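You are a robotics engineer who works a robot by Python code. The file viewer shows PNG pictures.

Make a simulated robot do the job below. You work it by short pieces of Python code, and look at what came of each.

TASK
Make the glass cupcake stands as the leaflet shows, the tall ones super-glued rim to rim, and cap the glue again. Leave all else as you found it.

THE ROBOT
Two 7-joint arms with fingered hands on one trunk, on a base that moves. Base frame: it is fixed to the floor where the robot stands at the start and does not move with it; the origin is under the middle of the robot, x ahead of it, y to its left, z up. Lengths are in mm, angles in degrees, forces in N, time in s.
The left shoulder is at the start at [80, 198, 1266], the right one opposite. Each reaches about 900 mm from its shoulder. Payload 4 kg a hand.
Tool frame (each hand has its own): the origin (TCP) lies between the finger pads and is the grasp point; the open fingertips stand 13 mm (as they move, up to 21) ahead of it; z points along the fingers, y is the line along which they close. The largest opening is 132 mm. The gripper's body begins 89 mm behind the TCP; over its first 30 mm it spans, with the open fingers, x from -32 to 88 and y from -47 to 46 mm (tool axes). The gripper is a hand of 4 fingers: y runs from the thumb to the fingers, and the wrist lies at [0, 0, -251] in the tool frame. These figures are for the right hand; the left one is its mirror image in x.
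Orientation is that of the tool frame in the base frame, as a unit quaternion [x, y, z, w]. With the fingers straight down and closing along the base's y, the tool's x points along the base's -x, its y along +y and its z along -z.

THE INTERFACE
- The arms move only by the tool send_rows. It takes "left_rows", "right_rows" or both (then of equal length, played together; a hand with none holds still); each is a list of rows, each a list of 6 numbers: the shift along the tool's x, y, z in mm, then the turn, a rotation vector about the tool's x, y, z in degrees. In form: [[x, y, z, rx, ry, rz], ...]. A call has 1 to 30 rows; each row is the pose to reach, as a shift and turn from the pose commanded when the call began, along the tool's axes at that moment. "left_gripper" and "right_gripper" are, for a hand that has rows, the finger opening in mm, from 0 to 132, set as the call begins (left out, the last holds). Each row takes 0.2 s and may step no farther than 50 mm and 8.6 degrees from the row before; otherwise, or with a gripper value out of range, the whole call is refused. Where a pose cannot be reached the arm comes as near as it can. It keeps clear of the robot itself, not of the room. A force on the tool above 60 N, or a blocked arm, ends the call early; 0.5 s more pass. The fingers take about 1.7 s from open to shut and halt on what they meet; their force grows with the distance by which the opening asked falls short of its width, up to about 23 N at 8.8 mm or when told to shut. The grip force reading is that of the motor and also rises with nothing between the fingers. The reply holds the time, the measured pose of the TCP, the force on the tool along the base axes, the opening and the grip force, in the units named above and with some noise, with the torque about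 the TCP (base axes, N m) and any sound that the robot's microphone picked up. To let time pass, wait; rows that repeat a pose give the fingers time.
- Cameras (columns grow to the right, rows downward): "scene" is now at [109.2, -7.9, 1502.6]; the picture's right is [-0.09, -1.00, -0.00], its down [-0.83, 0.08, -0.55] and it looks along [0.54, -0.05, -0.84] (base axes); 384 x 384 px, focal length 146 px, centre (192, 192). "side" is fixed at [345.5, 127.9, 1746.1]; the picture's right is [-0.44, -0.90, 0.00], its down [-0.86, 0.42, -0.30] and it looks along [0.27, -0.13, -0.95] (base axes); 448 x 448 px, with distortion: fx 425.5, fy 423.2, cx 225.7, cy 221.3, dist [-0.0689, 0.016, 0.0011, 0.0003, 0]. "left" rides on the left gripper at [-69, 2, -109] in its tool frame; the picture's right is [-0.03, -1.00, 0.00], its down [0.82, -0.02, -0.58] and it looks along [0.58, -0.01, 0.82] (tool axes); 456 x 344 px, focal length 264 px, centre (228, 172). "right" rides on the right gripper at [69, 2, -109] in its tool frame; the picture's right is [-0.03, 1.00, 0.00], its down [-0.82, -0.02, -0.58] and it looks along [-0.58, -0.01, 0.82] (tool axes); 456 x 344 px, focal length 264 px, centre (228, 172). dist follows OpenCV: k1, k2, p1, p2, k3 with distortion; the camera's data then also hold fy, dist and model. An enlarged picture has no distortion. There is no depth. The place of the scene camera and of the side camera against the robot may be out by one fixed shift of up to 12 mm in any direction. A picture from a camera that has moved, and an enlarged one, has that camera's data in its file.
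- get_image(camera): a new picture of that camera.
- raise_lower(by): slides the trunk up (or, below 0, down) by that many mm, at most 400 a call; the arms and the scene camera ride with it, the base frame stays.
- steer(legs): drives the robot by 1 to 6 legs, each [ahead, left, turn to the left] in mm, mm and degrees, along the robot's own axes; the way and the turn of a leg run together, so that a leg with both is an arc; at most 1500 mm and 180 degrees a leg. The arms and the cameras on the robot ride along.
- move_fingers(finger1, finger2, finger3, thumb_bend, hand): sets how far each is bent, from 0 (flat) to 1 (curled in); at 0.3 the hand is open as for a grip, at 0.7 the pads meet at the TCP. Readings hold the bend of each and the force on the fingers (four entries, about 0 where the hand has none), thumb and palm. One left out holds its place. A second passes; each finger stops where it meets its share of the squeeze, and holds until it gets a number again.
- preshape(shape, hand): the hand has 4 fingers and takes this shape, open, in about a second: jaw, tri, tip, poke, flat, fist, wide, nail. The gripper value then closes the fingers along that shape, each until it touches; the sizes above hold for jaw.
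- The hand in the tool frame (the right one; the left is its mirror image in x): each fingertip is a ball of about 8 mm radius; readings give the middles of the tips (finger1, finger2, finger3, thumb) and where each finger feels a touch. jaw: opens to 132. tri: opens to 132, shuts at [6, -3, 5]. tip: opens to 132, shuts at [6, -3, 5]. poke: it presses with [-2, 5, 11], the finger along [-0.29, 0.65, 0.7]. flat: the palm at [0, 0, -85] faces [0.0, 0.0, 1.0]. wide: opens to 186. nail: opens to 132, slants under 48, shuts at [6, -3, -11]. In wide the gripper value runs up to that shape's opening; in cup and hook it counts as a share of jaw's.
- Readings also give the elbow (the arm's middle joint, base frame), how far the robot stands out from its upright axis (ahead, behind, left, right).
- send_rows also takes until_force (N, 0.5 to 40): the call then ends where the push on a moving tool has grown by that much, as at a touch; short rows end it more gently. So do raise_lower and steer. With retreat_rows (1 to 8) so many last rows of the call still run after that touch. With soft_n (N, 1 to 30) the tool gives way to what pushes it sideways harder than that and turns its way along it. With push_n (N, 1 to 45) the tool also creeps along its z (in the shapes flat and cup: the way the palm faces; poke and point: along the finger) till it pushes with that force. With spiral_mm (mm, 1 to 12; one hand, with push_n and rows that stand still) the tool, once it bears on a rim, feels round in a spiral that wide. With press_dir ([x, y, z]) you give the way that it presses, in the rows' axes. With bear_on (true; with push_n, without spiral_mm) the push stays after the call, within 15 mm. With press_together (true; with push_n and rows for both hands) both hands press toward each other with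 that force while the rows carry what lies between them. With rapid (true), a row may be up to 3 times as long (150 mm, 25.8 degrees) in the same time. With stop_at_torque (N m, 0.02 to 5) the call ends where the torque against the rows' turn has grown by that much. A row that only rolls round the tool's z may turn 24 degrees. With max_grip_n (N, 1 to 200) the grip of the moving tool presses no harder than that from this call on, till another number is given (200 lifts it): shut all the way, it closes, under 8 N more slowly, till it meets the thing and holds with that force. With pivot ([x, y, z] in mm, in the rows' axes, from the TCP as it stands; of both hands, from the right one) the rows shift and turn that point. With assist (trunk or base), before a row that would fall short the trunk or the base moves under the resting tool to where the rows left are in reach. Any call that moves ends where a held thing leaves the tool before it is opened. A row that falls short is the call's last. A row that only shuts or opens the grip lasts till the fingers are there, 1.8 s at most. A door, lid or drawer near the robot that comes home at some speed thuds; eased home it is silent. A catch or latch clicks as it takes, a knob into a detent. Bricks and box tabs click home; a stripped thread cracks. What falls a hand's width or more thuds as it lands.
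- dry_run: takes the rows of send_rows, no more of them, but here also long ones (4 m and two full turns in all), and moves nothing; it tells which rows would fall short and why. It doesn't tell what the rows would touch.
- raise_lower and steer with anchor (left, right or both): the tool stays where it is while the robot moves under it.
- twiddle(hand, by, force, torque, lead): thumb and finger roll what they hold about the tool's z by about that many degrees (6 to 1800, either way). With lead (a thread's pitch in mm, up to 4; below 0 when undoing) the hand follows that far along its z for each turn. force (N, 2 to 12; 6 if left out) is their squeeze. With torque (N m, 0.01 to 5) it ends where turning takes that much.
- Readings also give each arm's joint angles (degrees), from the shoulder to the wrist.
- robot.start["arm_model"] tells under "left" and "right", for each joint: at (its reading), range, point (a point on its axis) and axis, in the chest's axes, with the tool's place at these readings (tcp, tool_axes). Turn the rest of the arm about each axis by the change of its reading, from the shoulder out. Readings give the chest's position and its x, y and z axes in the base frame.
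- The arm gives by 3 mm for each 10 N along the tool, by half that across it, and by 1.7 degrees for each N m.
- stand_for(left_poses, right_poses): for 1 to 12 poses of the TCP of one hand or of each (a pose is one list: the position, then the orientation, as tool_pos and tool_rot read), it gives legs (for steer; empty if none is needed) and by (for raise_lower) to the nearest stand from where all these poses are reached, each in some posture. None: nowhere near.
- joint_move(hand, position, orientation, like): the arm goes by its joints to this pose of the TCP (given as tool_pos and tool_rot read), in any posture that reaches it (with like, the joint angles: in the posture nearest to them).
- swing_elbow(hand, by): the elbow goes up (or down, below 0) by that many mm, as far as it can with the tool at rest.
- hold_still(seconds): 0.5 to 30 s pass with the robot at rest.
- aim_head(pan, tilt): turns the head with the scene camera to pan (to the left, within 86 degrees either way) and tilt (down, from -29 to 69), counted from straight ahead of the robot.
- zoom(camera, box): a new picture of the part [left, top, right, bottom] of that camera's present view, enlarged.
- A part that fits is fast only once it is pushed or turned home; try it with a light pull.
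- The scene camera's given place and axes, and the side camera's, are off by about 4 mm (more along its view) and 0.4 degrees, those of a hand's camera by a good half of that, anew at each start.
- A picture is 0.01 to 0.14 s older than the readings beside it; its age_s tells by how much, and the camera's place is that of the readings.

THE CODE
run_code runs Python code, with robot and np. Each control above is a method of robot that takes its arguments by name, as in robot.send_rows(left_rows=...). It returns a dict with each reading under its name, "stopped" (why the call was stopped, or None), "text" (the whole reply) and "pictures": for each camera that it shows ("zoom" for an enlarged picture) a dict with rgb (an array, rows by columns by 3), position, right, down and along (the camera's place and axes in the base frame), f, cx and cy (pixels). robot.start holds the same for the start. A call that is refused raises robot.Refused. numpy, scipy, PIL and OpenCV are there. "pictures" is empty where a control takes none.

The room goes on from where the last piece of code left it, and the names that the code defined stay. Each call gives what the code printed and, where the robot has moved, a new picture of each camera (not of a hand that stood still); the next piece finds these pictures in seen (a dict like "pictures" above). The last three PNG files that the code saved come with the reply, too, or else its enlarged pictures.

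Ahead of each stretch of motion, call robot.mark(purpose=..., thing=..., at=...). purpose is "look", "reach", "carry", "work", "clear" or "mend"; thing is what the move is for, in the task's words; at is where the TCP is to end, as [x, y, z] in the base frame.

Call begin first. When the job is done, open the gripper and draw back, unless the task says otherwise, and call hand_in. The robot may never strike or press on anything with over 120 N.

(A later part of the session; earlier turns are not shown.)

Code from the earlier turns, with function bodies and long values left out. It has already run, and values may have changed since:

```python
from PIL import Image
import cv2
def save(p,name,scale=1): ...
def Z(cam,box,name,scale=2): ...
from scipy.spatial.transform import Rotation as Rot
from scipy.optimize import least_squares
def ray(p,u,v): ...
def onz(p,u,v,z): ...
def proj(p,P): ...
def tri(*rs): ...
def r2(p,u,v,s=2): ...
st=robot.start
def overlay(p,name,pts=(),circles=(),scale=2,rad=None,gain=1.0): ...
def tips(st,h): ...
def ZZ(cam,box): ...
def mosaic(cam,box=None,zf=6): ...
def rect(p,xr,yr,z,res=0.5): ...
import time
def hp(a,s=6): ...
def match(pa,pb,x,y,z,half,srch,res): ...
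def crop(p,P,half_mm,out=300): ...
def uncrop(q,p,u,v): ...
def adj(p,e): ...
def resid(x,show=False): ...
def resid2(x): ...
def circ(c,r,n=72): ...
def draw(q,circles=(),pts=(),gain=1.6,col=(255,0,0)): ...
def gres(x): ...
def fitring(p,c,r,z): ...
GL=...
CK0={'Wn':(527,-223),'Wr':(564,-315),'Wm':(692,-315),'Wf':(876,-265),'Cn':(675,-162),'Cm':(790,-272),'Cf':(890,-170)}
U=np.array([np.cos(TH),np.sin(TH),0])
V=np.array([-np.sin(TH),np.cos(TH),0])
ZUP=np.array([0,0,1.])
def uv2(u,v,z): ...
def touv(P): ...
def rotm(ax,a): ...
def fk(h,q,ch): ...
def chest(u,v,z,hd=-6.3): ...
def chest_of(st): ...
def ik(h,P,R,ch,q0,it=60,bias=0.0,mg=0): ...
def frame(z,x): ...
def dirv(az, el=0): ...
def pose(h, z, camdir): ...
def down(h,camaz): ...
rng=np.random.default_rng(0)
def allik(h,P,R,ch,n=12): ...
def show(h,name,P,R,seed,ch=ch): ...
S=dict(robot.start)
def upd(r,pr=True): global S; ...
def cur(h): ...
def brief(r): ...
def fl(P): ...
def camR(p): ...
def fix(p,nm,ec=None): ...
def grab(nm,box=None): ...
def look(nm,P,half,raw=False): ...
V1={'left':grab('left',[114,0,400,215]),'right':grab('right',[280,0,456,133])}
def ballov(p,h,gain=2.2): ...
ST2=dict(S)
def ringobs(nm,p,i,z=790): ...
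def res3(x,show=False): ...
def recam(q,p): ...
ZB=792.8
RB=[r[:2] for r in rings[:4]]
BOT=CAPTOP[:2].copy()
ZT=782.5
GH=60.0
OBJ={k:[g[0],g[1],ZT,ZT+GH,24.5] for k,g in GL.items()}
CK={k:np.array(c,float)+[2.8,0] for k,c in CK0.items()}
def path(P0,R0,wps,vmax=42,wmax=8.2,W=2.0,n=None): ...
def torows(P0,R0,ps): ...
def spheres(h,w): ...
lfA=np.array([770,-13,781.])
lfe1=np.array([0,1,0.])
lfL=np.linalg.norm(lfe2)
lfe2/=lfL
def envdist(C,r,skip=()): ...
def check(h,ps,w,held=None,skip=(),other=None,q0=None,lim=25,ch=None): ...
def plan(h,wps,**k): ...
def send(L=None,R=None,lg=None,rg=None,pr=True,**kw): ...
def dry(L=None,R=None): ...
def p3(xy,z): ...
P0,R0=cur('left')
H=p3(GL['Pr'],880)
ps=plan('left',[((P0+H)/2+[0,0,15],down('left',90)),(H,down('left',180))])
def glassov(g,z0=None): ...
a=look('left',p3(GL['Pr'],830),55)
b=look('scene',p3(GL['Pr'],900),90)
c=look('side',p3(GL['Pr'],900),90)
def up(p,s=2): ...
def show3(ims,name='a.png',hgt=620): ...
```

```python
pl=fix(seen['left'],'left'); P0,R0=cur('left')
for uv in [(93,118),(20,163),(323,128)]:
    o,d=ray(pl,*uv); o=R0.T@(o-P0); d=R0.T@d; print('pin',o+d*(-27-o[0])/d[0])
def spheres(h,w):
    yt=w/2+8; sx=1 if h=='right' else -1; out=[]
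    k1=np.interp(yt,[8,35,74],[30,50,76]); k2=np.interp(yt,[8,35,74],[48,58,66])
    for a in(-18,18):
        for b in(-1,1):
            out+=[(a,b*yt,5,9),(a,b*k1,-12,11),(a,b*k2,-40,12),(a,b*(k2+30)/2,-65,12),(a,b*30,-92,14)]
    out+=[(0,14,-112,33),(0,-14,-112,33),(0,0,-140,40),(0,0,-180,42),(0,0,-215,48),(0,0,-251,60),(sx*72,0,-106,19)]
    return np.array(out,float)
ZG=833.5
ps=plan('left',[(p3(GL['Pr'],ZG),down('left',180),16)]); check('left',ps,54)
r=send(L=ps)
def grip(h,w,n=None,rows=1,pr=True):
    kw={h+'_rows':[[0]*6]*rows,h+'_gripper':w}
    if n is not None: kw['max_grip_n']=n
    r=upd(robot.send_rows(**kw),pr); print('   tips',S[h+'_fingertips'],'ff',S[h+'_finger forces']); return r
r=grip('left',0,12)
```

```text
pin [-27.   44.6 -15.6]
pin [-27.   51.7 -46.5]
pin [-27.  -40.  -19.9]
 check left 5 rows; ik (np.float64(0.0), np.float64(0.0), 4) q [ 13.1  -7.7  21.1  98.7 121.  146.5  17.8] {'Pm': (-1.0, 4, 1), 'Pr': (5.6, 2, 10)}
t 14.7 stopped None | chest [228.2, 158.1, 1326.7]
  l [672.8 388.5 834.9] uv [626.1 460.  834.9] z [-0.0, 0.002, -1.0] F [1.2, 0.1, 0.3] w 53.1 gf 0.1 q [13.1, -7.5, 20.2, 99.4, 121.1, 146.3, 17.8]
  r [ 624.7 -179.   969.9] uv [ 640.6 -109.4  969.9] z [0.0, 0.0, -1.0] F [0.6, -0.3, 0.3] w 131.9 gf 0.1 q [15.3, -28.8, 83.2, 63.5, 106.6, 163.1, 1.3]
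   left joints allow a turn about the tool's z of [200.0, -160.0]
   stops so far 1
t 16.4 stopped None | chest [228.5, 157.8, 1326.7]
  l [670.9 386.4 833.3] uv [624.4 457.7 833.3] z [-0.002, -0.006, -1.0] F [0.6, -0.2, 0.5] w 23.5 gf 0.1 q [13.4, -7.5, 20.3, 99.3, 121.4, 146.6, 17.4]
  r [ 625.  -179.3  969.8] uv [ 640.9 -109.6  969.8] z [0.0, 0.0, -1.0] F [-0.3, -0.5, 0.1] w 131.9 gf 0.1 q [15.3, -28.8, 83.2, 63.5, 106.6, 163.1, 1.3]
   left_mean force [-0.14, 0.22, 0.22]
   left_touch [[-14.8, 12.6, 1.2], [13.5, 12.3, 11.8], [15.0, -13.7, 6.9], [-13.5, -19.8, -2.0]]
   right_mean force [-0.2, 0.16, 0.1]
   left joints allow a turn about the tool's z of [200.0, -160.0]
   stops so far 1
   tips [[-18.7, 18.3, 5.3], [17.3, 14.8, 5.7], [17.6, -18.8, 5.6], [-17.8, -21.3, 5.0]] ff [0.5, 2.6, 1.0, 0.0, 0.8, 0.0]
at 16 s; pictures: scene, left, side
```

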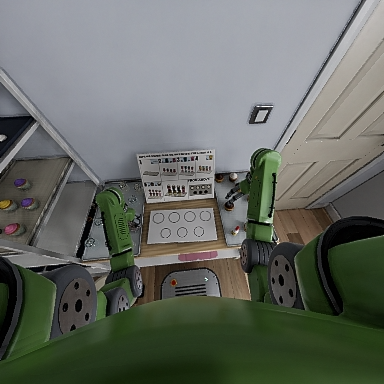

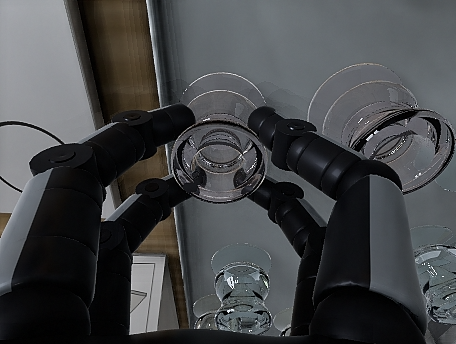

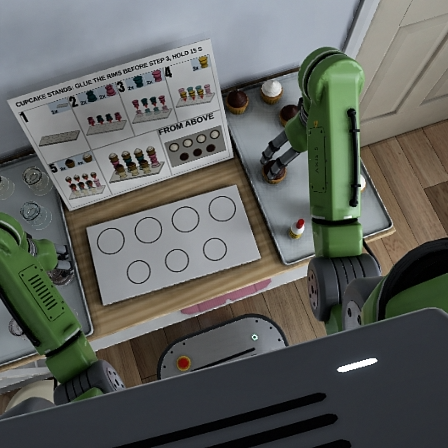

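```python
r=upd(robot.hold_still(seconds=0.5)); print(S['left_fingertips'],S['left_finger forces'],S['left_bend'])
a=look('left',p3(GL['Pr'],830)+35*V,80)
show3([draw(up(a,3),glassov(GL['Pr'])+glassov(GL['Pm']),tips(S,'left'),gain=1.5)],hgt=900)
```

```text
t 16.9 stopped None | chest [228.4, 157.7, 1326.7]
  l [670.9 386.3 833.6] uv [624.5 457.6 833.6] z [0.0, -0.008, -1.0] F [0.9, -0.3, 1.0] w 23.0 gf 7.1 q [13.4, -7.5, 20.3, 99.4, 121.5, 146.6, 17.4]
  r [ 624.8 -179.3  969.7] uv [ 640.7 -109.7  969.7] z [-0.0, 0.002, -1.0] F [-0.4, 0.3, -0.1] w 131.9 gf 0.1 q [15.3, -28.8, 83.2, 63.5, 106.6, 163.1, 1.3]
   left_mean force [0.78, -0.88, 0.72]
   left_touch [None, [13.2, 11.5, 13.4], [14.0, -15.3, 6.5], [-13.1, -20.3, -1.1]]
   right_mean force [0.04, -0.35, 0.31]
   stops so far 1
[[-18.7, 18.3, 5.3], [17.7, 13.1, 6.9], [17.8, -19.9, 6.1], [-19.2, -23.4, 5.1]] [0.2, 3.9, 0.9, 0.0, 1.5, 0.0] [0.64, 0.67, 0.63, 0.6]
at 17 s; pictures: scene, side, a.png
```

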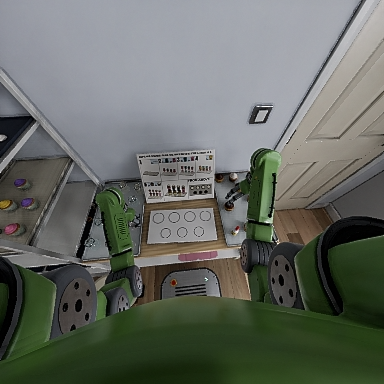

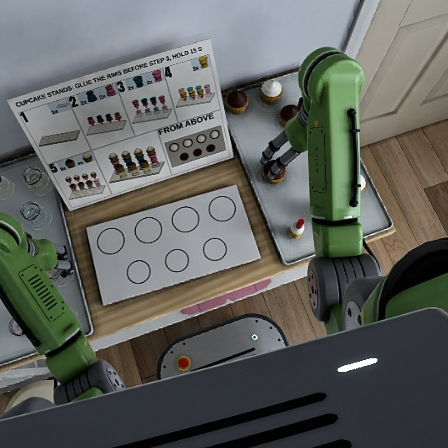

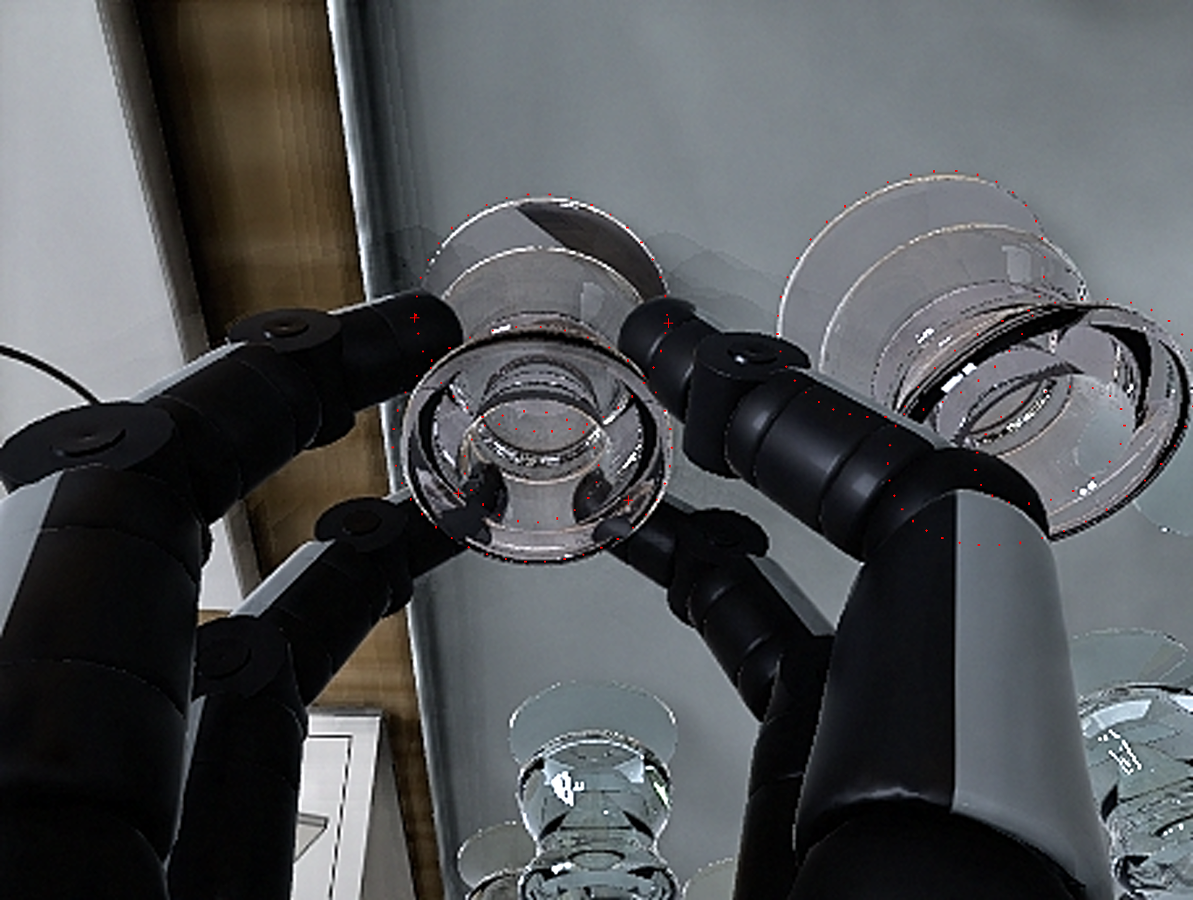

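```python
def spheres(h,w):
    yt=w/2+8; sx=1 if h=='right' else -1; out=[]
    k1=np.interp(yt,[8,35,74],[25,45,74]); k2=np.interp(yt,[8,35,74],[42,52,62])
    for a in(-18,18):
        for b in(-1,1):
            out+=[(a,b*yt,4,9),(a,b*k1,-16,11),(a,b*k2,-46,12),(a,b*(k2+30)/2,-68,12),(a,b*30,-92,14)]
    out+=[(0,14,-112,33),(0,-14,-112,33),(0,0,-140,40),(0,0,-180,42),(0,0,-215,48),(0,0,-251,60),(sx*72,0,-106,19)]
    return np.array(out,float)
_check=check
def check(h,ps,w,held=None,skip=(),other=None,q0=None,lim=25,ch=None,need=1.0):
    sp=spheres(h,w)
    if held is not None: sp=np.vstack([sp,held])
    best={}; q=np.array(S[h+'_joint angles'] if q0 is None else q0,float); ch=ch or chest_of(S); worst=(0,0,0)
    for i,(P,R) in enumerate(ps):
        q,e,a=ik(h,P,R,ch,q,25,bias=2,mg=0.0)
        if e+3*a>worst[0]+3*worst[1]: worst=(round(float(e),1),round(float(a),1),i)
        pts=fk(h,q,ch)[2]; arm=np.array([pts[3]]+[pts[4]+(pts[5]-pts[4])*t for t in(0,.33,.66)])
        C=np.vstack([P+sp[:,:3]@R.T,arm]); r=np.r_[sp[:,3],70,52,48,48]
        D=envdist(C,r,skip)
        if other is not None:
            oh,ow,op=other; Po,Ro=op[min(i,len(op)-1)]; so=spheres(oh,ow); Co=Po+so[:,:3]@Ro.T
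            D['otherhand']=(np.linalg.norm(C[:,None]-Co[None],axis=2)-so[:,3]).min(1)-r
        for k,d in D.items():
            if k not in best or d.min()<best[k][0]: best[k]=(round(float(d.min()),1),i,int(d.argmin()))
    print(' check',h,len(ps),'rows; ik',worst,'q',q,{k:v for k,v in best.items() if v[0]<lim})
    if need is not None: assert min(v[0] for v in best.values())>=need,'too close'
    return q
def ringsph(z,r,rr=4,n=8): return [((r-rr)*np.cos(t),(r-rr)*np.sin(t),z,rr) for t in np.arange(n)*2*np.pi/n]
HELD_L=np.array(ringsph(45,28.7,3)+[(0,0,26,22)])
del OBJ['Pr']
ZP=ZG+ZB-ZT
robot.mark(purpose='carry',thing='pink glass to the right back ring',at=fl(p3(RB[3],ZP)))
Rd=down('left',180); P0,_=cur('left')
ps=plan('left',[(P0+[0,0,52],Rd,20),(p3(RB[3],888),Rd,46),(p3(RB[3],ZP+16),Rd,16)])
check('left',ps,23,HELD_L,other=('right',132,[cur('right')]),need=None); t=dry(L=ps)
```

```text
check left 15 rows; ik (0.0, 0.0, 14) q [-41.8  20.3  13.   75.2 126.6 139.2  78.2] {'table': (8.2, 0, 33), 'board': (19.0, 14, 27), 'lips': (6.8, 0, 29), 'Pm': (18.5, 0, 1)}
 dry: every row is in reach
left fingertips at the last pose, as now bent (base frame): [[632.0, -25.0, 853.0], [668.0, -24.0, 851.0], [672.0, 9.0, 853.0], [635.0, 16.0, 854.0]]
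at 17 s; pictures: scene, side
```

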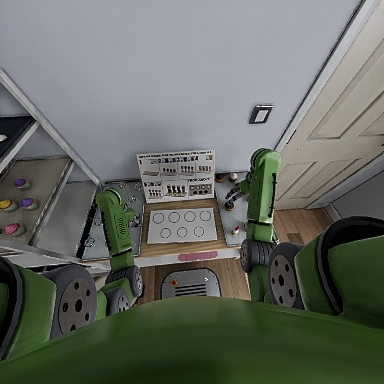

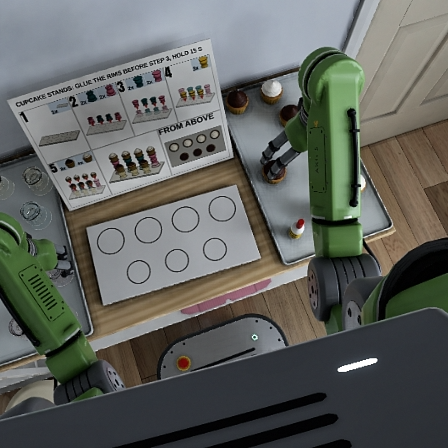

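```python
r=send(L=ps); print(S['left_fingertips'],S['left_finger forces'])
P0,R0=cur('left')
def glass_in(P,ax):  # P: centre of the foot's underside, ax: toward the rim
    ax=np.array(ax,float); ax/=np.linalg.norm(ax); e1=np.cross(ax,[0.3,0.9,0.1]); e1/=np.linalg.norm(e1); e2=np.cross(ax,e1); t=np.linspace(0,2*np.pi,40,endpoint=False)[:,None]
    return [P+ax*z+r*(e1*np.cos(t)+e2*np.sin(t)) for z,r in((56.2,23.3),(1.5,28.7),(19,24))]
Gp=P0+R0@[0,0,51]
a=look('left',P0-[0,0,25],60); b=look('scene',P0-[0,0,25],60); c=look('right',P0-[0,0,25],60)
show3([draw(up(x),glass_in(Gp,-R0[:,2]),gain=1.2) for x in (a,b)])
```

```text
t 21.1 stopped None | chest [228.7, 156.5, 1327.2]
  l [652.5  -6.  858.7] uv [649.2  65.6 858.7] z [-0.002, 0.002, -1.0] F [0.1, 0.0, -2.3] w 21.8 gf 11.8 q [-41.3, 23.9, 4.0, 82.0, 124.6, 141.7, 75.8]
  r [ 624.1 -181.3  969.9] uv [ 640.2 -111.7  969.9] z [-0.0, 0.002, -1.0] F [0.6, 0.3, -0.5] w 131.9 gf 0.0 q [15.3, -29.0, 83.3, 63.5, 106.6, 163.1, 1.3]
   left_touch [[-15.0, 13.2, 7.5], [14.5, 9.4, 7.2], [14.4, -16.0, 9.1], [-14.3, -18.9, 1.3]]
   left joints allow a turn about the tool's z of [260.0, -90.0]
   stops so far 1
[[-17.7, 16.0, 4.7], [17.9, 8.5, 6.0], [17.3, -16.7, 5.7], [-18.9, -21.4, 3.5]] [12.7, 13.0, 12.3, 0.0, 10.8, 0.1]
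at 21 s; pictures: scene, left, side, a.png
```

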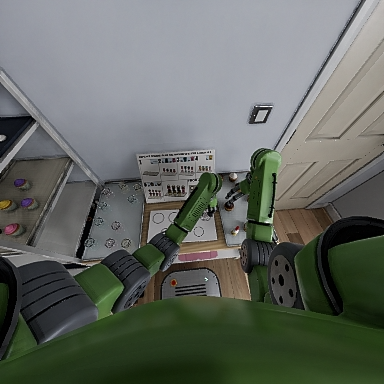

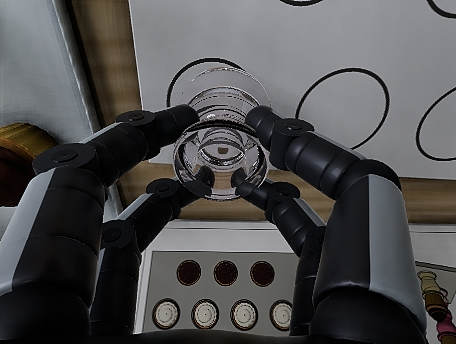

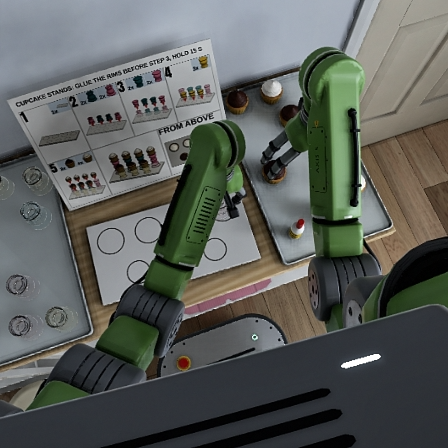

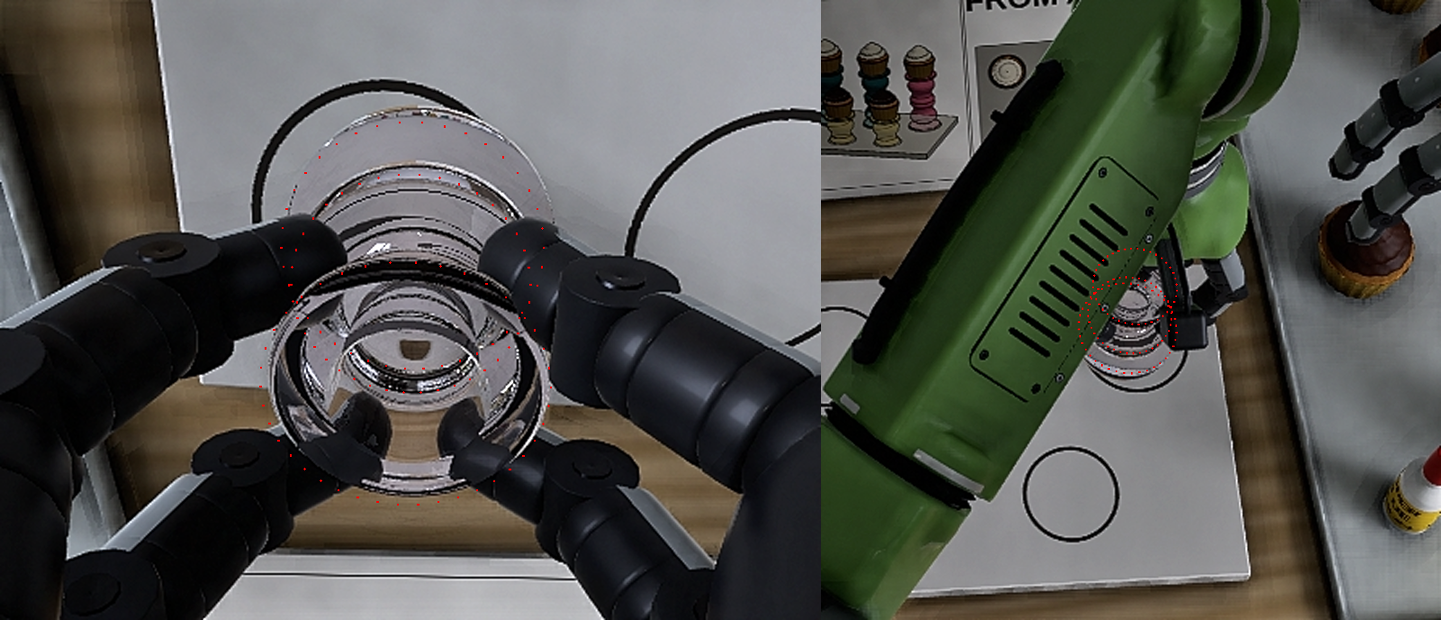

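```python
import re,ast
def drytips(h,row):
    t=robot.dry_run(**{h+'_rows':[row]})['text']
    m=re.search(h+r' fingertips at the last pose.*?: (\[\[.*\]\])',t)
    return (np.array(ast.literal_eval(m.group(1))) if m else None),t
def getcmd(h,n=8):
    P0,R0=cur(h); ft=np.array(S[h+'_fingertips']); A=[];B=[]
    for k in range(n):
        d=rng.normal(size=3); d*=(300 if k else 0)/np.linalg.norm(d)
        Tt,t=drytips(h,[float(x) for x in d]+[0,0,0])
        if k<3: print(d,t)
        if Tt is not None: A.append(ft+d);B.append(Tt)
    A=np.vstack(A);B=np.vstack(B)
    Rr,_=Rot.align_vectors(B-B.mean(0),A-A.mean(0)); Rr=Rr.as_matrix(); P=B.mean(0)-Rr@A.mean(0)
    print(h,'cmd',P,'meas-cmd',P0-P,'rot',np.round(np.degrees(Rot.from_matrix(R0@Rr.T).as_rotvec()),2).tolist(),'res',np.abs(A@Rr.T+P-B).max().round(2))
    return P,Rr
t0=time.time(); CL=getcmd('left'); print(time.time()-t0)
```

```text
[-0.  0. -0.] every row is in reach
left fingertips at the last pose, as now bent (base frame): [[632.0, -23.0, 854.0], [669.0, -21.0, 852.0], [671.0, 6.0, 854.0], [635.0, 14.0, 855.0]]
[228.1 127.  147.7] left hand would fall short: row 1 (row 1: the arm is stretched; short by 179.0 mm and 0.0 degrees; no clear posture reaches the last pose from here; it does with the base 141.0 mm ahead and -141.0 to the left and the trunk moved by -150.0; with assist the robot looks for a place from which the rows are in reach)
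left fingertips at the last pose, as now bent (base frame): [[845.0, -173.0, 706.0], [882.0, -171.0, 704.0], [885.0, -144.0, 706.0], [848.0, -136.0, 707.0]]
[ 14.4 277.8 112.4] left hand would fall short: row 1 (row 1: the arm would meet the other arm; short by 224.0 mm and 0.0 degrees; no clear posture reaches the last pose from here; it does with the base 0.0 mm ahead and -200.0 to the left and the trunk moved by -150.0; with assist the robot looks for a place from which the rows are in reach)
left fingertips at the last pose, as now bent (base frame): [[617.0, -300.0, 741.0], [653.0, -298.0, 739.0], [656.0, -271.0, 740.0], [620.0, -263.0, 741.0]]
left cmd [651.8  -9.2 858.7] meas-cmd [ 0.7  3.2 -0. ] rot [-0.14, 0.2, -0.12] res 1.43
3.121591091156006
at 21 s; pictures: scene, side
```

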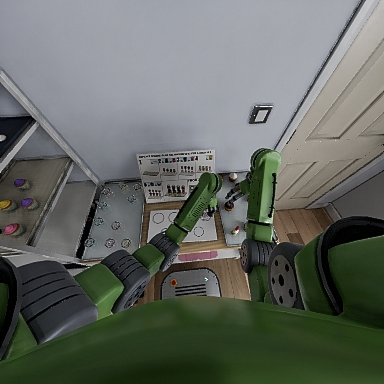

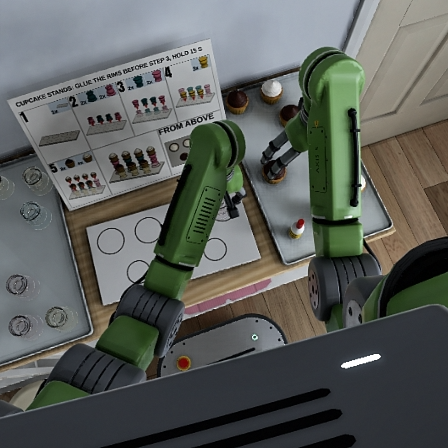

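```python
MOUNT={}
for h in('left','right'):
    ds=[]
    for s_,p in((st,st['pictures'][h]),(ST2,V1[h])):
        P=np.array(s_[h+'_tool_pos']);R=Rot.from_quat(s_[h+'_tool_rot']).as_matrix()
        ds.append((R.T@(p['position']-P),Rot.from_matrix(R.T@camR(p)))); print(h,ds[-1][0],np.round(np.degrees(ds[-1][1].as_rotvec()),2).tolist())
    MOUNT[h]=(np.mean([d[0] for d in ds],0),Rot.concatenate([d[1] for d in ds]).mean().as_matrix())
def tool_of(p,h):
    R=camR(p)@MOUNT[h][1].T; return p['position']-R@MOUNT[h][0],R
def now(h,n=1):
    o=[tool_of(robot.get_image(camera=h)['pictures'][h],h) for _ in range(n)]
    return np.mean([x[0] for x in o],0),Rot.from_matrix([x[1] for x in o]).mean().as_matrix()
for k in range(4):
    P,R=now('left'); print(P,np.round(np.degrees(Rot.from_matrix(R@CL[1].T).as_rotvec()),2).tolist())
A1=look('left',P-[0,0,25],45); A1=up(A1,3)
Image.fromarray(draw(A1,gain=1.0)).save('a.png')
```

```text
left [ -70.6   -0.1 -108.2] [-27.4, 28.08, -88.19]
left [ -70.     1.6 -110.4] [-27.46, 28.12, -88.13]
right [  69.6    0.8 -108.9] [-27.38, -28.08, 88.47]
right [  69.9    0.2 -109. ] [-27.28, -28.1, 88.3]
[653.8  -8.7 858.3] [-0.1, 0.19, -0.13]
[653.8  -8.7 858.3] [-0.1, 0.19, -0.13]
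[653.8  -8.7 858.3] [-0.1, 0.19, -0.13]
[653.8  -8.7 858.3] [-0.1, 0.19, -0.13]
at 21 s; pictures: a.png
```

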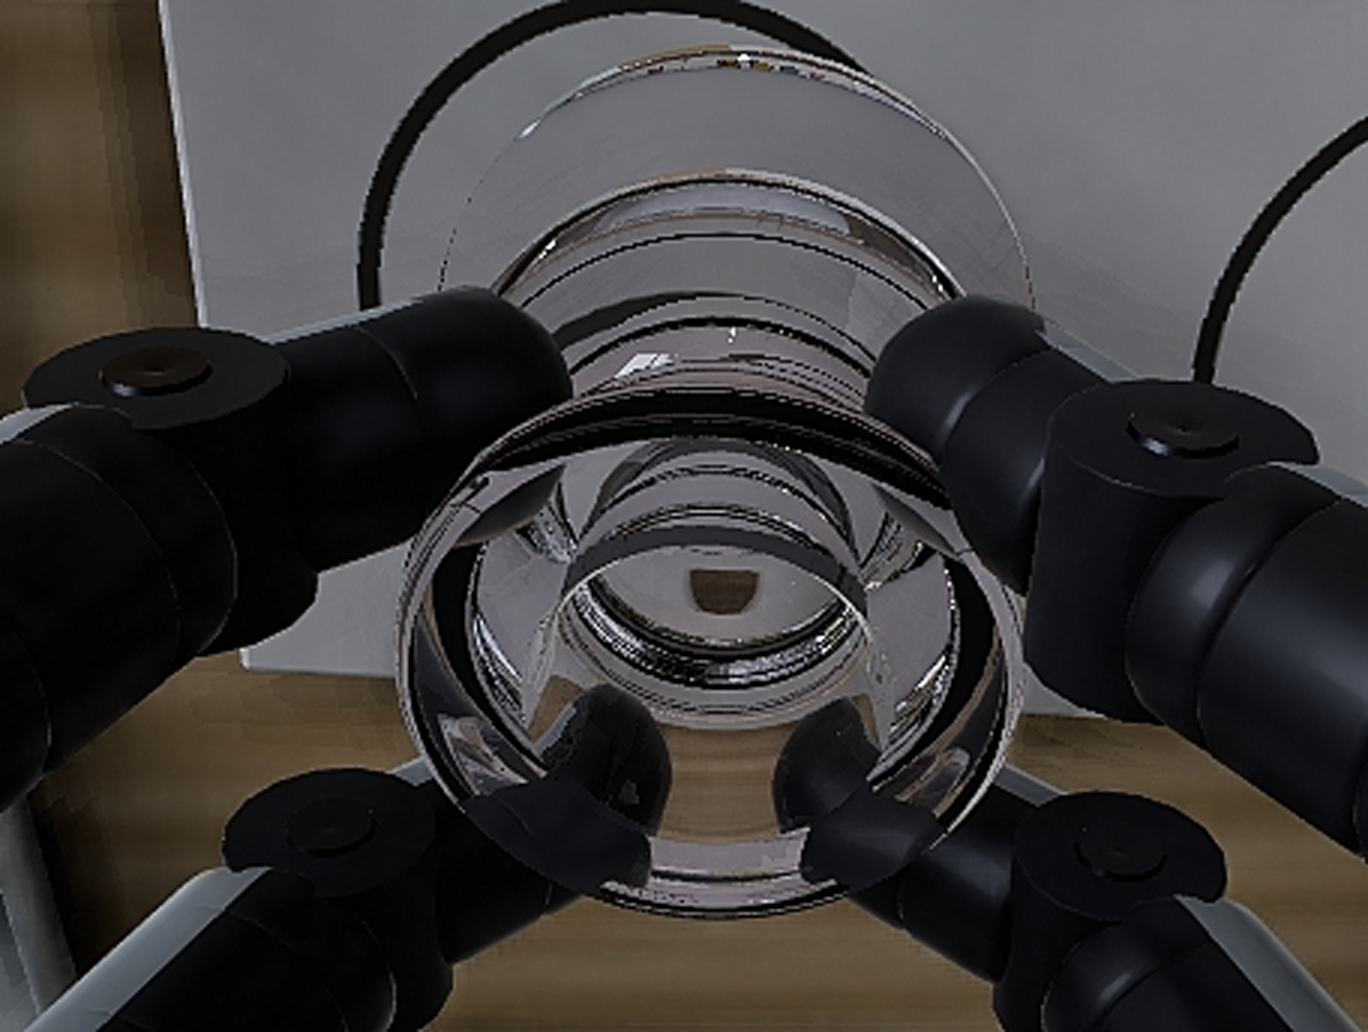

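```python
print(r['pictures'].keys())
for nm,p in list(r['pictures'].items())+[('left',seen.get('left')),('left',a)]:
    if p is not None and nm in('left','right'):
        P,R=cur(nm); print(nm,R.T@(p['position']-P),p['position'],p['age_s'])
def fitglass(views,P0,ax0,pr=True,fixax=None):
    # views: list of (picture,{'rim':[(u,v)..],'foot':..,'belly':..}); returns foot centre and axis
    ax0=np.array(ax0,float); e1=np.cross(ax0,[0.3,0.9,0.1]); e1/=np.linalg.norm(e1); e2=np.cross(ax0,e1)
    PR={'rim':(56.0,20.0,3.3),'foot':(2.0,26.9,1.8),'belly':(22.5,12.0,12.0)}
    t=np.linspace(0,2*np.pi,360,endpoint=False)[:,None]
    def pose_(x):
        ax=ax0+e1*x[3]+e2*x[4]; ax/=np.linalg.norm(ax); return P0+x[:3],ax
    def f(x):
        P,ax=pose_(x); f1=np.cross(ax,e2); f1/=np.linalg.norm(f1); f2=np.cross(ax,f1); out=[]
        for p,dd in views:
            for part,uvs in dd.items():
                z,Rm,rt=PR[part]; C=P+ax*z+Rm*(f1*np.cos(t)+f2*np.sin(t))
                for uv in uvs:
                    o,d=ray(p,*uv); out.append((np.linalg.norm(np.cross(C-o,d),axis=1).min()-rt)/0.3)
        return np.r_[out,x[:3]/4,x[3:]/(fixax or 0.08)]
    s=least_squares(f,np.zeros(5),loss='soft_l1',x_scale=[1,1,1,.02,.02]); P,ax=pose_(s.x)
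    if pr: print('foot',P,'axis',np.round(ax,3).tolist(),'res',np.round(s.fun[:-5]*0.3,1))
    return P,ax
Pn,Rn=now('left')
Gf,Ga=fitglass([(A1,dict(rim=[(395,650),(1024,670),(715,917),(480,820),(945,835),(470,470),(960,500)],foot=[(440,290),(1032,290),(735,45),(525,125),(950,130)]))],Pn+[0,0,-51],ZUP)
print('in hand',Rn.T@(Gf-Pn),'ring',fitring(A1,RB[3],31,ZB),RB[3])
Image.fromarray(draw(A1,glass_in(Gf,Ga)+[circ((*RB[3],ZB),31)],gain=1.0)).save('a.png')
```

```text
dict_keys([])
left [ -68.8    3.3 -109. ] [584.   -2.  967.8] 0.076
left [ -69.1   -2.4 -107.9] [584.3   3.7 966.7] 0.076
foot [649.2  -3.8 804.6] axis [0.072, -0.036, 0.997] res [-0.2 -0.2  0.2 -0.4  0.   0.1 -0.1  0.5  0.2 -0.1 -0.   0.1]
in hand [-5.  -4.2 53.7] ring [649.5 -11.4  30.7] [650.2 -10.8]
at 21 s; pictures: a.png
```

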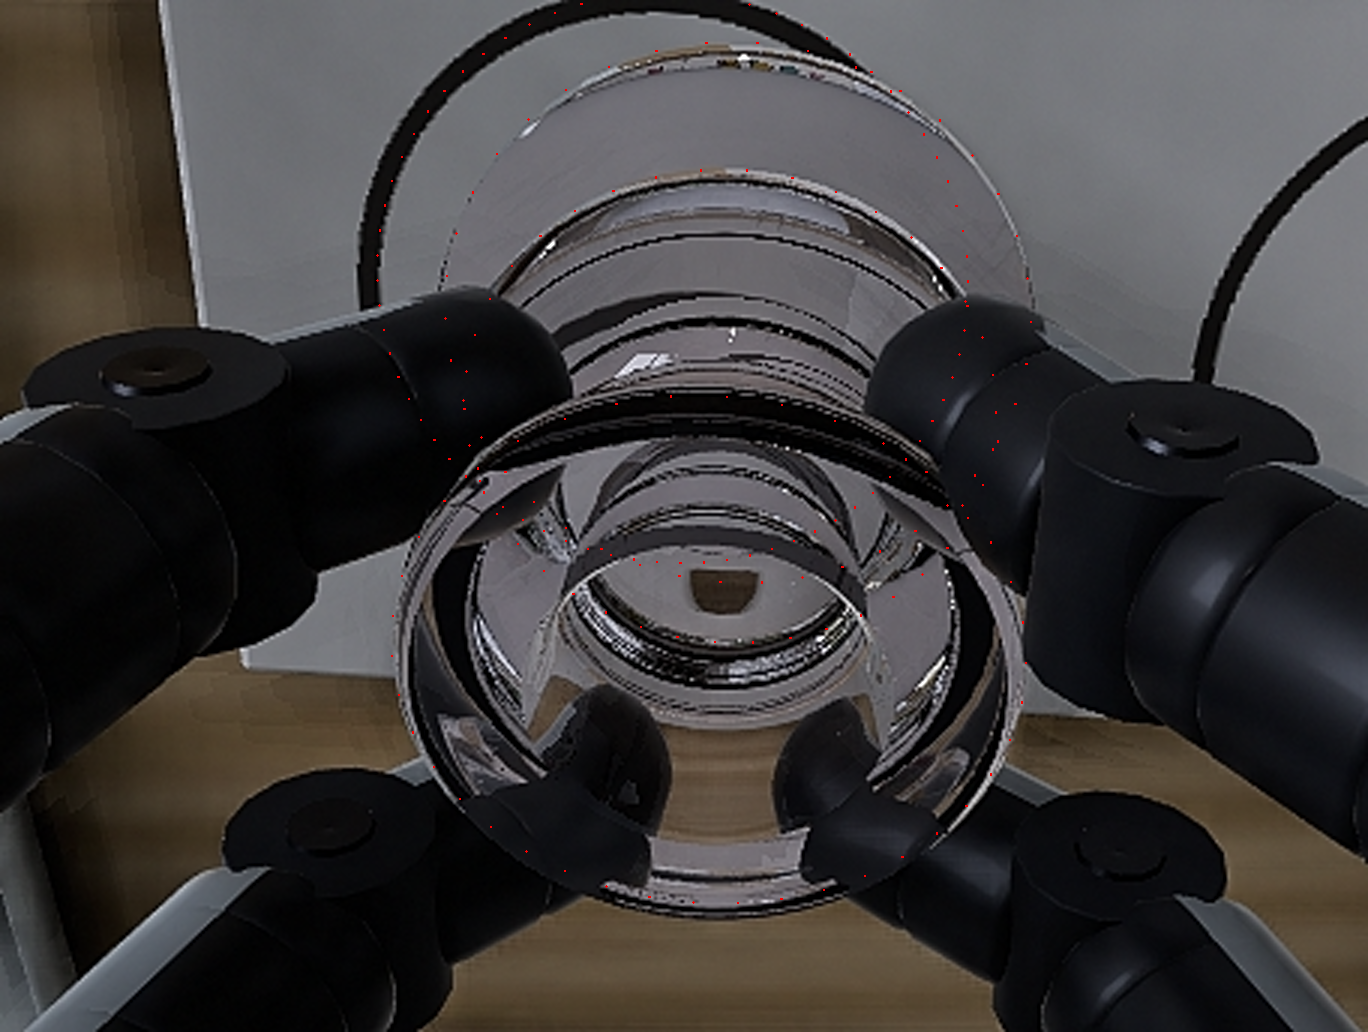

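```python
MOUNT['left']=(np.array([-69.,2,-109]),MOUNT['left'][1]); MOUNT['right']=(np.array([69.,2,-109]),MOUNT['right'][1])
b=crop(look('scene',Gf+[0,0,25],50),Gf+[0,0,25],55,800); c=crop(look('side',Gf+[0,0,25],50),Gf+[0,0,25],55,800)
show3([draw(x,glass_in(Gf,Ga),gain=1.3) for x in (b,c)],hgt=800)
```

```text
at 21 s; pictures: a.png
```

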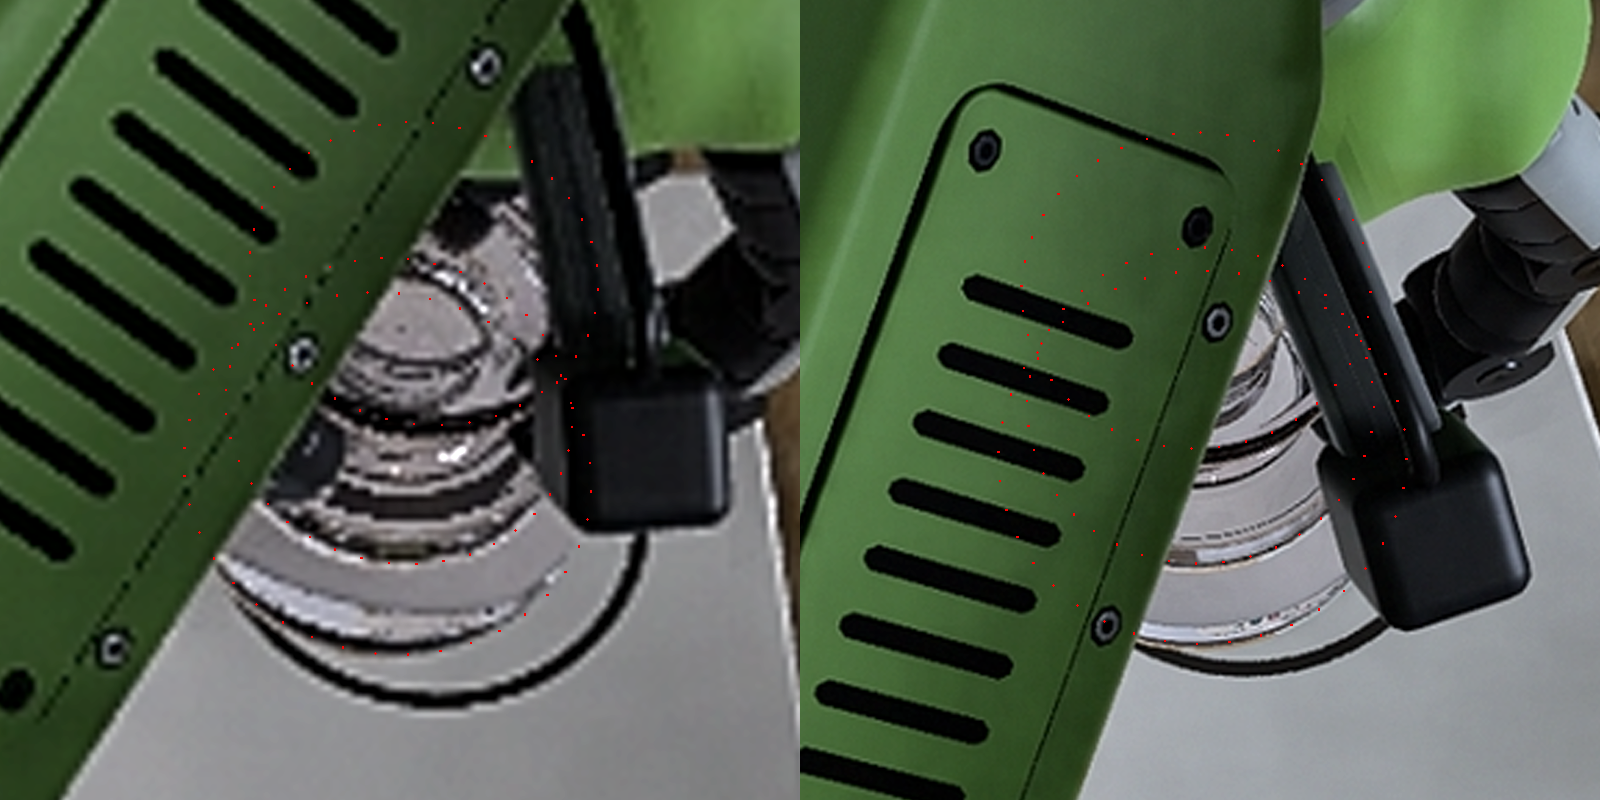

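```python
CMD={'left':CL,'right':getcmd('right') if False else None}; BASE={}
def getcmd(h,n=7,pr=True):
    P0,R0=cur(h); ft=np.array(S[h+'_fingertips']); A=[];B=[]
    for k in range(n):
        d=np.zeros(3)
        if k: d[(k-1)%3]=(1 if k<4 else -1)*330+rng.normal()*5
        Tt,t=drytips(h,[float(x) for x in d]+[0,0,0])
        if Tt is not None: A.append(ft+d);B.append(Tt)
    A=np.vstack(A);B=np.vstack(B)
    Rr,_=Rot.align_vectors(B-B.mean(0),A-A.mean(0)); Rr=Rr.as_matrix(); P=B.mean(0)-Rr@A.mean(0)
    if pr: print('  ',h,'cmd',P,'meas-cmd',P0-P,'rot',np.round(np.degrees(Rot.from_matrix(R0@Rr.T).as_rotvec()),2).tolist())
    CMD[h]=(P,Rr); return P,Rr
def base(h,rel):
    if rel: BASE[h]=now(h)
    else: BASE[h]=CMD[h] if CMD.get(h) is not None else getcmd(h)
    return BASE[h]
def plan(h,wps,rel=False,**k): return path(*base(h,rel),wps,**k)
def mk(L,R):
    a={}
    if L is not None and R is not None:
        n=max(len(L),len(R)); L=L+[L[-1]]*(n-len(L)); R=R+[R[-1]]*(n-len(R))
    if L is not None: a['left_rows']=torows(*BASE['left'],L)
    if R is not None: a['right_rows']=torows(*BASE['right'],R)
    return a
def send(L=None,R=None,lg=None,rg=None,pr=True,**kw):
    a=mk(L,R)
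    if lg is not None: a['left_gripper']=lg
    if rg is not None: a['right_gripper']=rg
    r=upd(robot.send_rows(**a,**kw),pr)
    for h in('left','right'):
        if h+'_rows' in a:
            if r['stopped'] or any(k in kw for k in('push_n','soft_n','until_force','assist')) or CMD.get(h) is None or 'short' in r['text']: CMD[h]=None
            else:
                P,Rr=CMD[h]; row=np.array(a[h+'_rows'][-1]); CMD[h]=(P+Rr@row[:3],Rr@Rot.from_rotvec(np.radians(row[3:])).as_matrix())
    return r
def dry(L=None,R=None):
    t=robot.dry_run(**mk(L,R))['text']; t='; '.join(l for l in t.split('\n') if 'fingertips at' not in l); print(' dry:',t); return t
def brief(r):
    print('t',r.get('t'),'stopped',r.get('stopped'),'| chest z',r.get('chest position',[0,0,0])[2])
    known={'stopped','text','t','pictures','trunk travel left (down, up)','robot x, y, heading','stands out','chest position','chest axes','head pan, tilt','stops so far'}
    for h in('left','right'):
        if h+'_tool_pos' in r:
            P,R=cur(h); print(' ',h[0],P,'z',np.round(touv(R[:,2]),3).tolist(),'F',r[h+'_contact_force'],'w',r[h+'_width'],'gf',r[h+'_gripper_force'],'q',np.round(r[h+'_joint angles']).astype(int).tolist())
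    std=['tool_pos','tool_rot','contact_force','wrist_torque','width','gripper_force','shape','bend','finger forces','fingertips','joint angles','elbow']
    for k in r:
        if k not in known and 'joints allow' not in k and not any(k==h+'_'+s for h in('left','right') for s in std): print('  ',k,r[k])
def align(a,b):
    c=np.cross(a,b); s=np.linalg.norm(c); return np.eye(3) if s<1e-9 else rotm(c/s,np.arctan2(s,a@b))
def target(Pn,Rn,Gp,Gax,Tp,Tax):
    Q=align(np.array(Gax),np.array(Tax,float)); return Tp+Q@(Pn-Gp),Q@Rn
Pn,Rn=now('left'); Pt,Rt=target(Pn,Rn,Gf,Ga,p3(RB[3],ZB),ZUP); print(Pn,Pt)
ps=plan('left',[(Pt+[0,0,7],Rt,5),(Pt-[0,0,5],Rt,3)],rel=True,W=1)
r=send(L=ps,until_force=4)
```

```text
[652.6  -7.3 858.7] [649.7 -12.3 847. ]
t 23.2 stopped stopped in row 7 (left hand): the force on the tool changed by as much as was asked; the commanded pose now lies on the row's line, as far along as the tool got | chest z 1327.1
  l [649.2 -13.4 845. ] z [0.071, -0.02, -0.997] F [0.2, -0.5, -0.3] w 21.8 gf 11.4 q [-43, 22, 2, 85, 129, 132, 84]
  r [ 624.  -181.3  969.9] z [-0.0, 0.002, -1.0] F [-0.9, 0.6, -0.4] w 131.9 gf 0.0 q [15, -29, 83, 64, 107, 163, 1]
   left_touch [[-14.3, 12.9, 7.3], [14.9, 9.0, 7.3], [14.4, -15.8, 8.6], [-15.3, -19.0, 1.3]]
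   stopped in row 7 (left hand) the force on the tool changed by as much as was asked; the commanded pose now lies on the row's line, as far along as the tool got
at 23 s; pictures: scene, left, side
```

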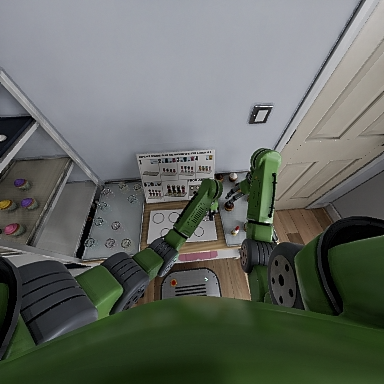

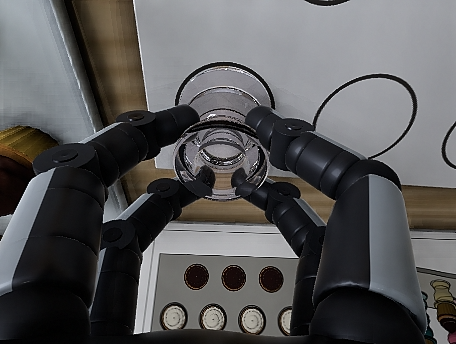

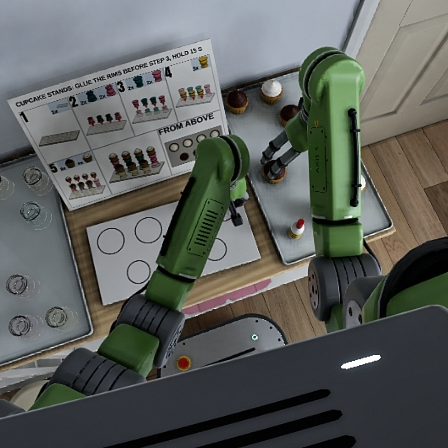

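```python
ZG=835.0
OBJ['B3']=[*RB[3],ZB,ZB+GH,24.5]
robot.mark(purpose='clear',thing='pink glass',at=fl(p3(RB[3],900)))
r=grip('left',54,pr=False)
robot.mark(purpose='reach',thing='teal glass',at=fl(p3(GL['Tr'],ZG)))
P0,R0=base('left',False); Rd=down('left',180)
ps=plan('left',[(P0+[0,0,42],R0,22),(p3(RB[1],905),Rd,46),(p3(RB[0],905)+60*V,Rd,46),(p3(GL['Tr'],900),Rd,40),(p3(GL['Tr'],868),Rd,20)])
check('left',ps,54,other=('right',132,[cur('right')]))
r=send(L=ps)
def viewL(name,P,half,circs,h='left',s=3,gain=1.2,fn='a.png'):
    p=up(look(h,P,half),s); Image.fromarray(draw(p,circs,gain=gain)).save(fn); return p
print(now('left')[0],GL['Tr'])
A=viewL('Tr',p3(GL['Tr'],825),50,glassov(GL['Tr']),s=2)
b=look('scene',p3(RB[3],820),50); c=look('side',p3(RB[3],820),50)
show3([draw(crop(x,p3(RB[3],820),50,500),glassov(RB[3],ZB),gain=1.2) for x in (b,c)],'b.png',500)
```

```text
tips [[-18.4, 35.2, 5.6], [18.7, 34.9, 5.4], [18.0, -34.9, 4.8], [-17.4, -35.1, 5.3]] ff [0.0, 0.0, 0.0, 0.0, 0.0, 0.0]
   left cmd [648.6 -13.7 845.1] meas-cmd [0.7 0.3 0.1] rot [0.33, 0.14, -0.2]
 check left 17 rows; ik (0.0, 0.0, 16) q [ 11.3  15.9  30.9  57.9 131.6 132.1  30.1] {'Tr': (17.1, 16, 5), 'B3': (2.6, 0, 10)}
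t 29.4 stopped None | chest z 1326.2
  l [823.9 389.5 868.1] z [0.002, 0.002, -1.0] F [0.0, -0.2, -0.6] w 54.2 gf 0.1 q [11, 20, 21, 66, 129, 136, 27]
  r [ 623.4 -179.8  970.3] z [0.0, 0.0, -1.0] F [0.2, 0.3, 0.4] w 131.9 gf 0.0 q [15, -29, 83, 64, 107, 163, 1]
[822.  390.2 867.1] [822.6 390.4]
at 29 s; pictures: scene, left, side, a.png, b.png
```

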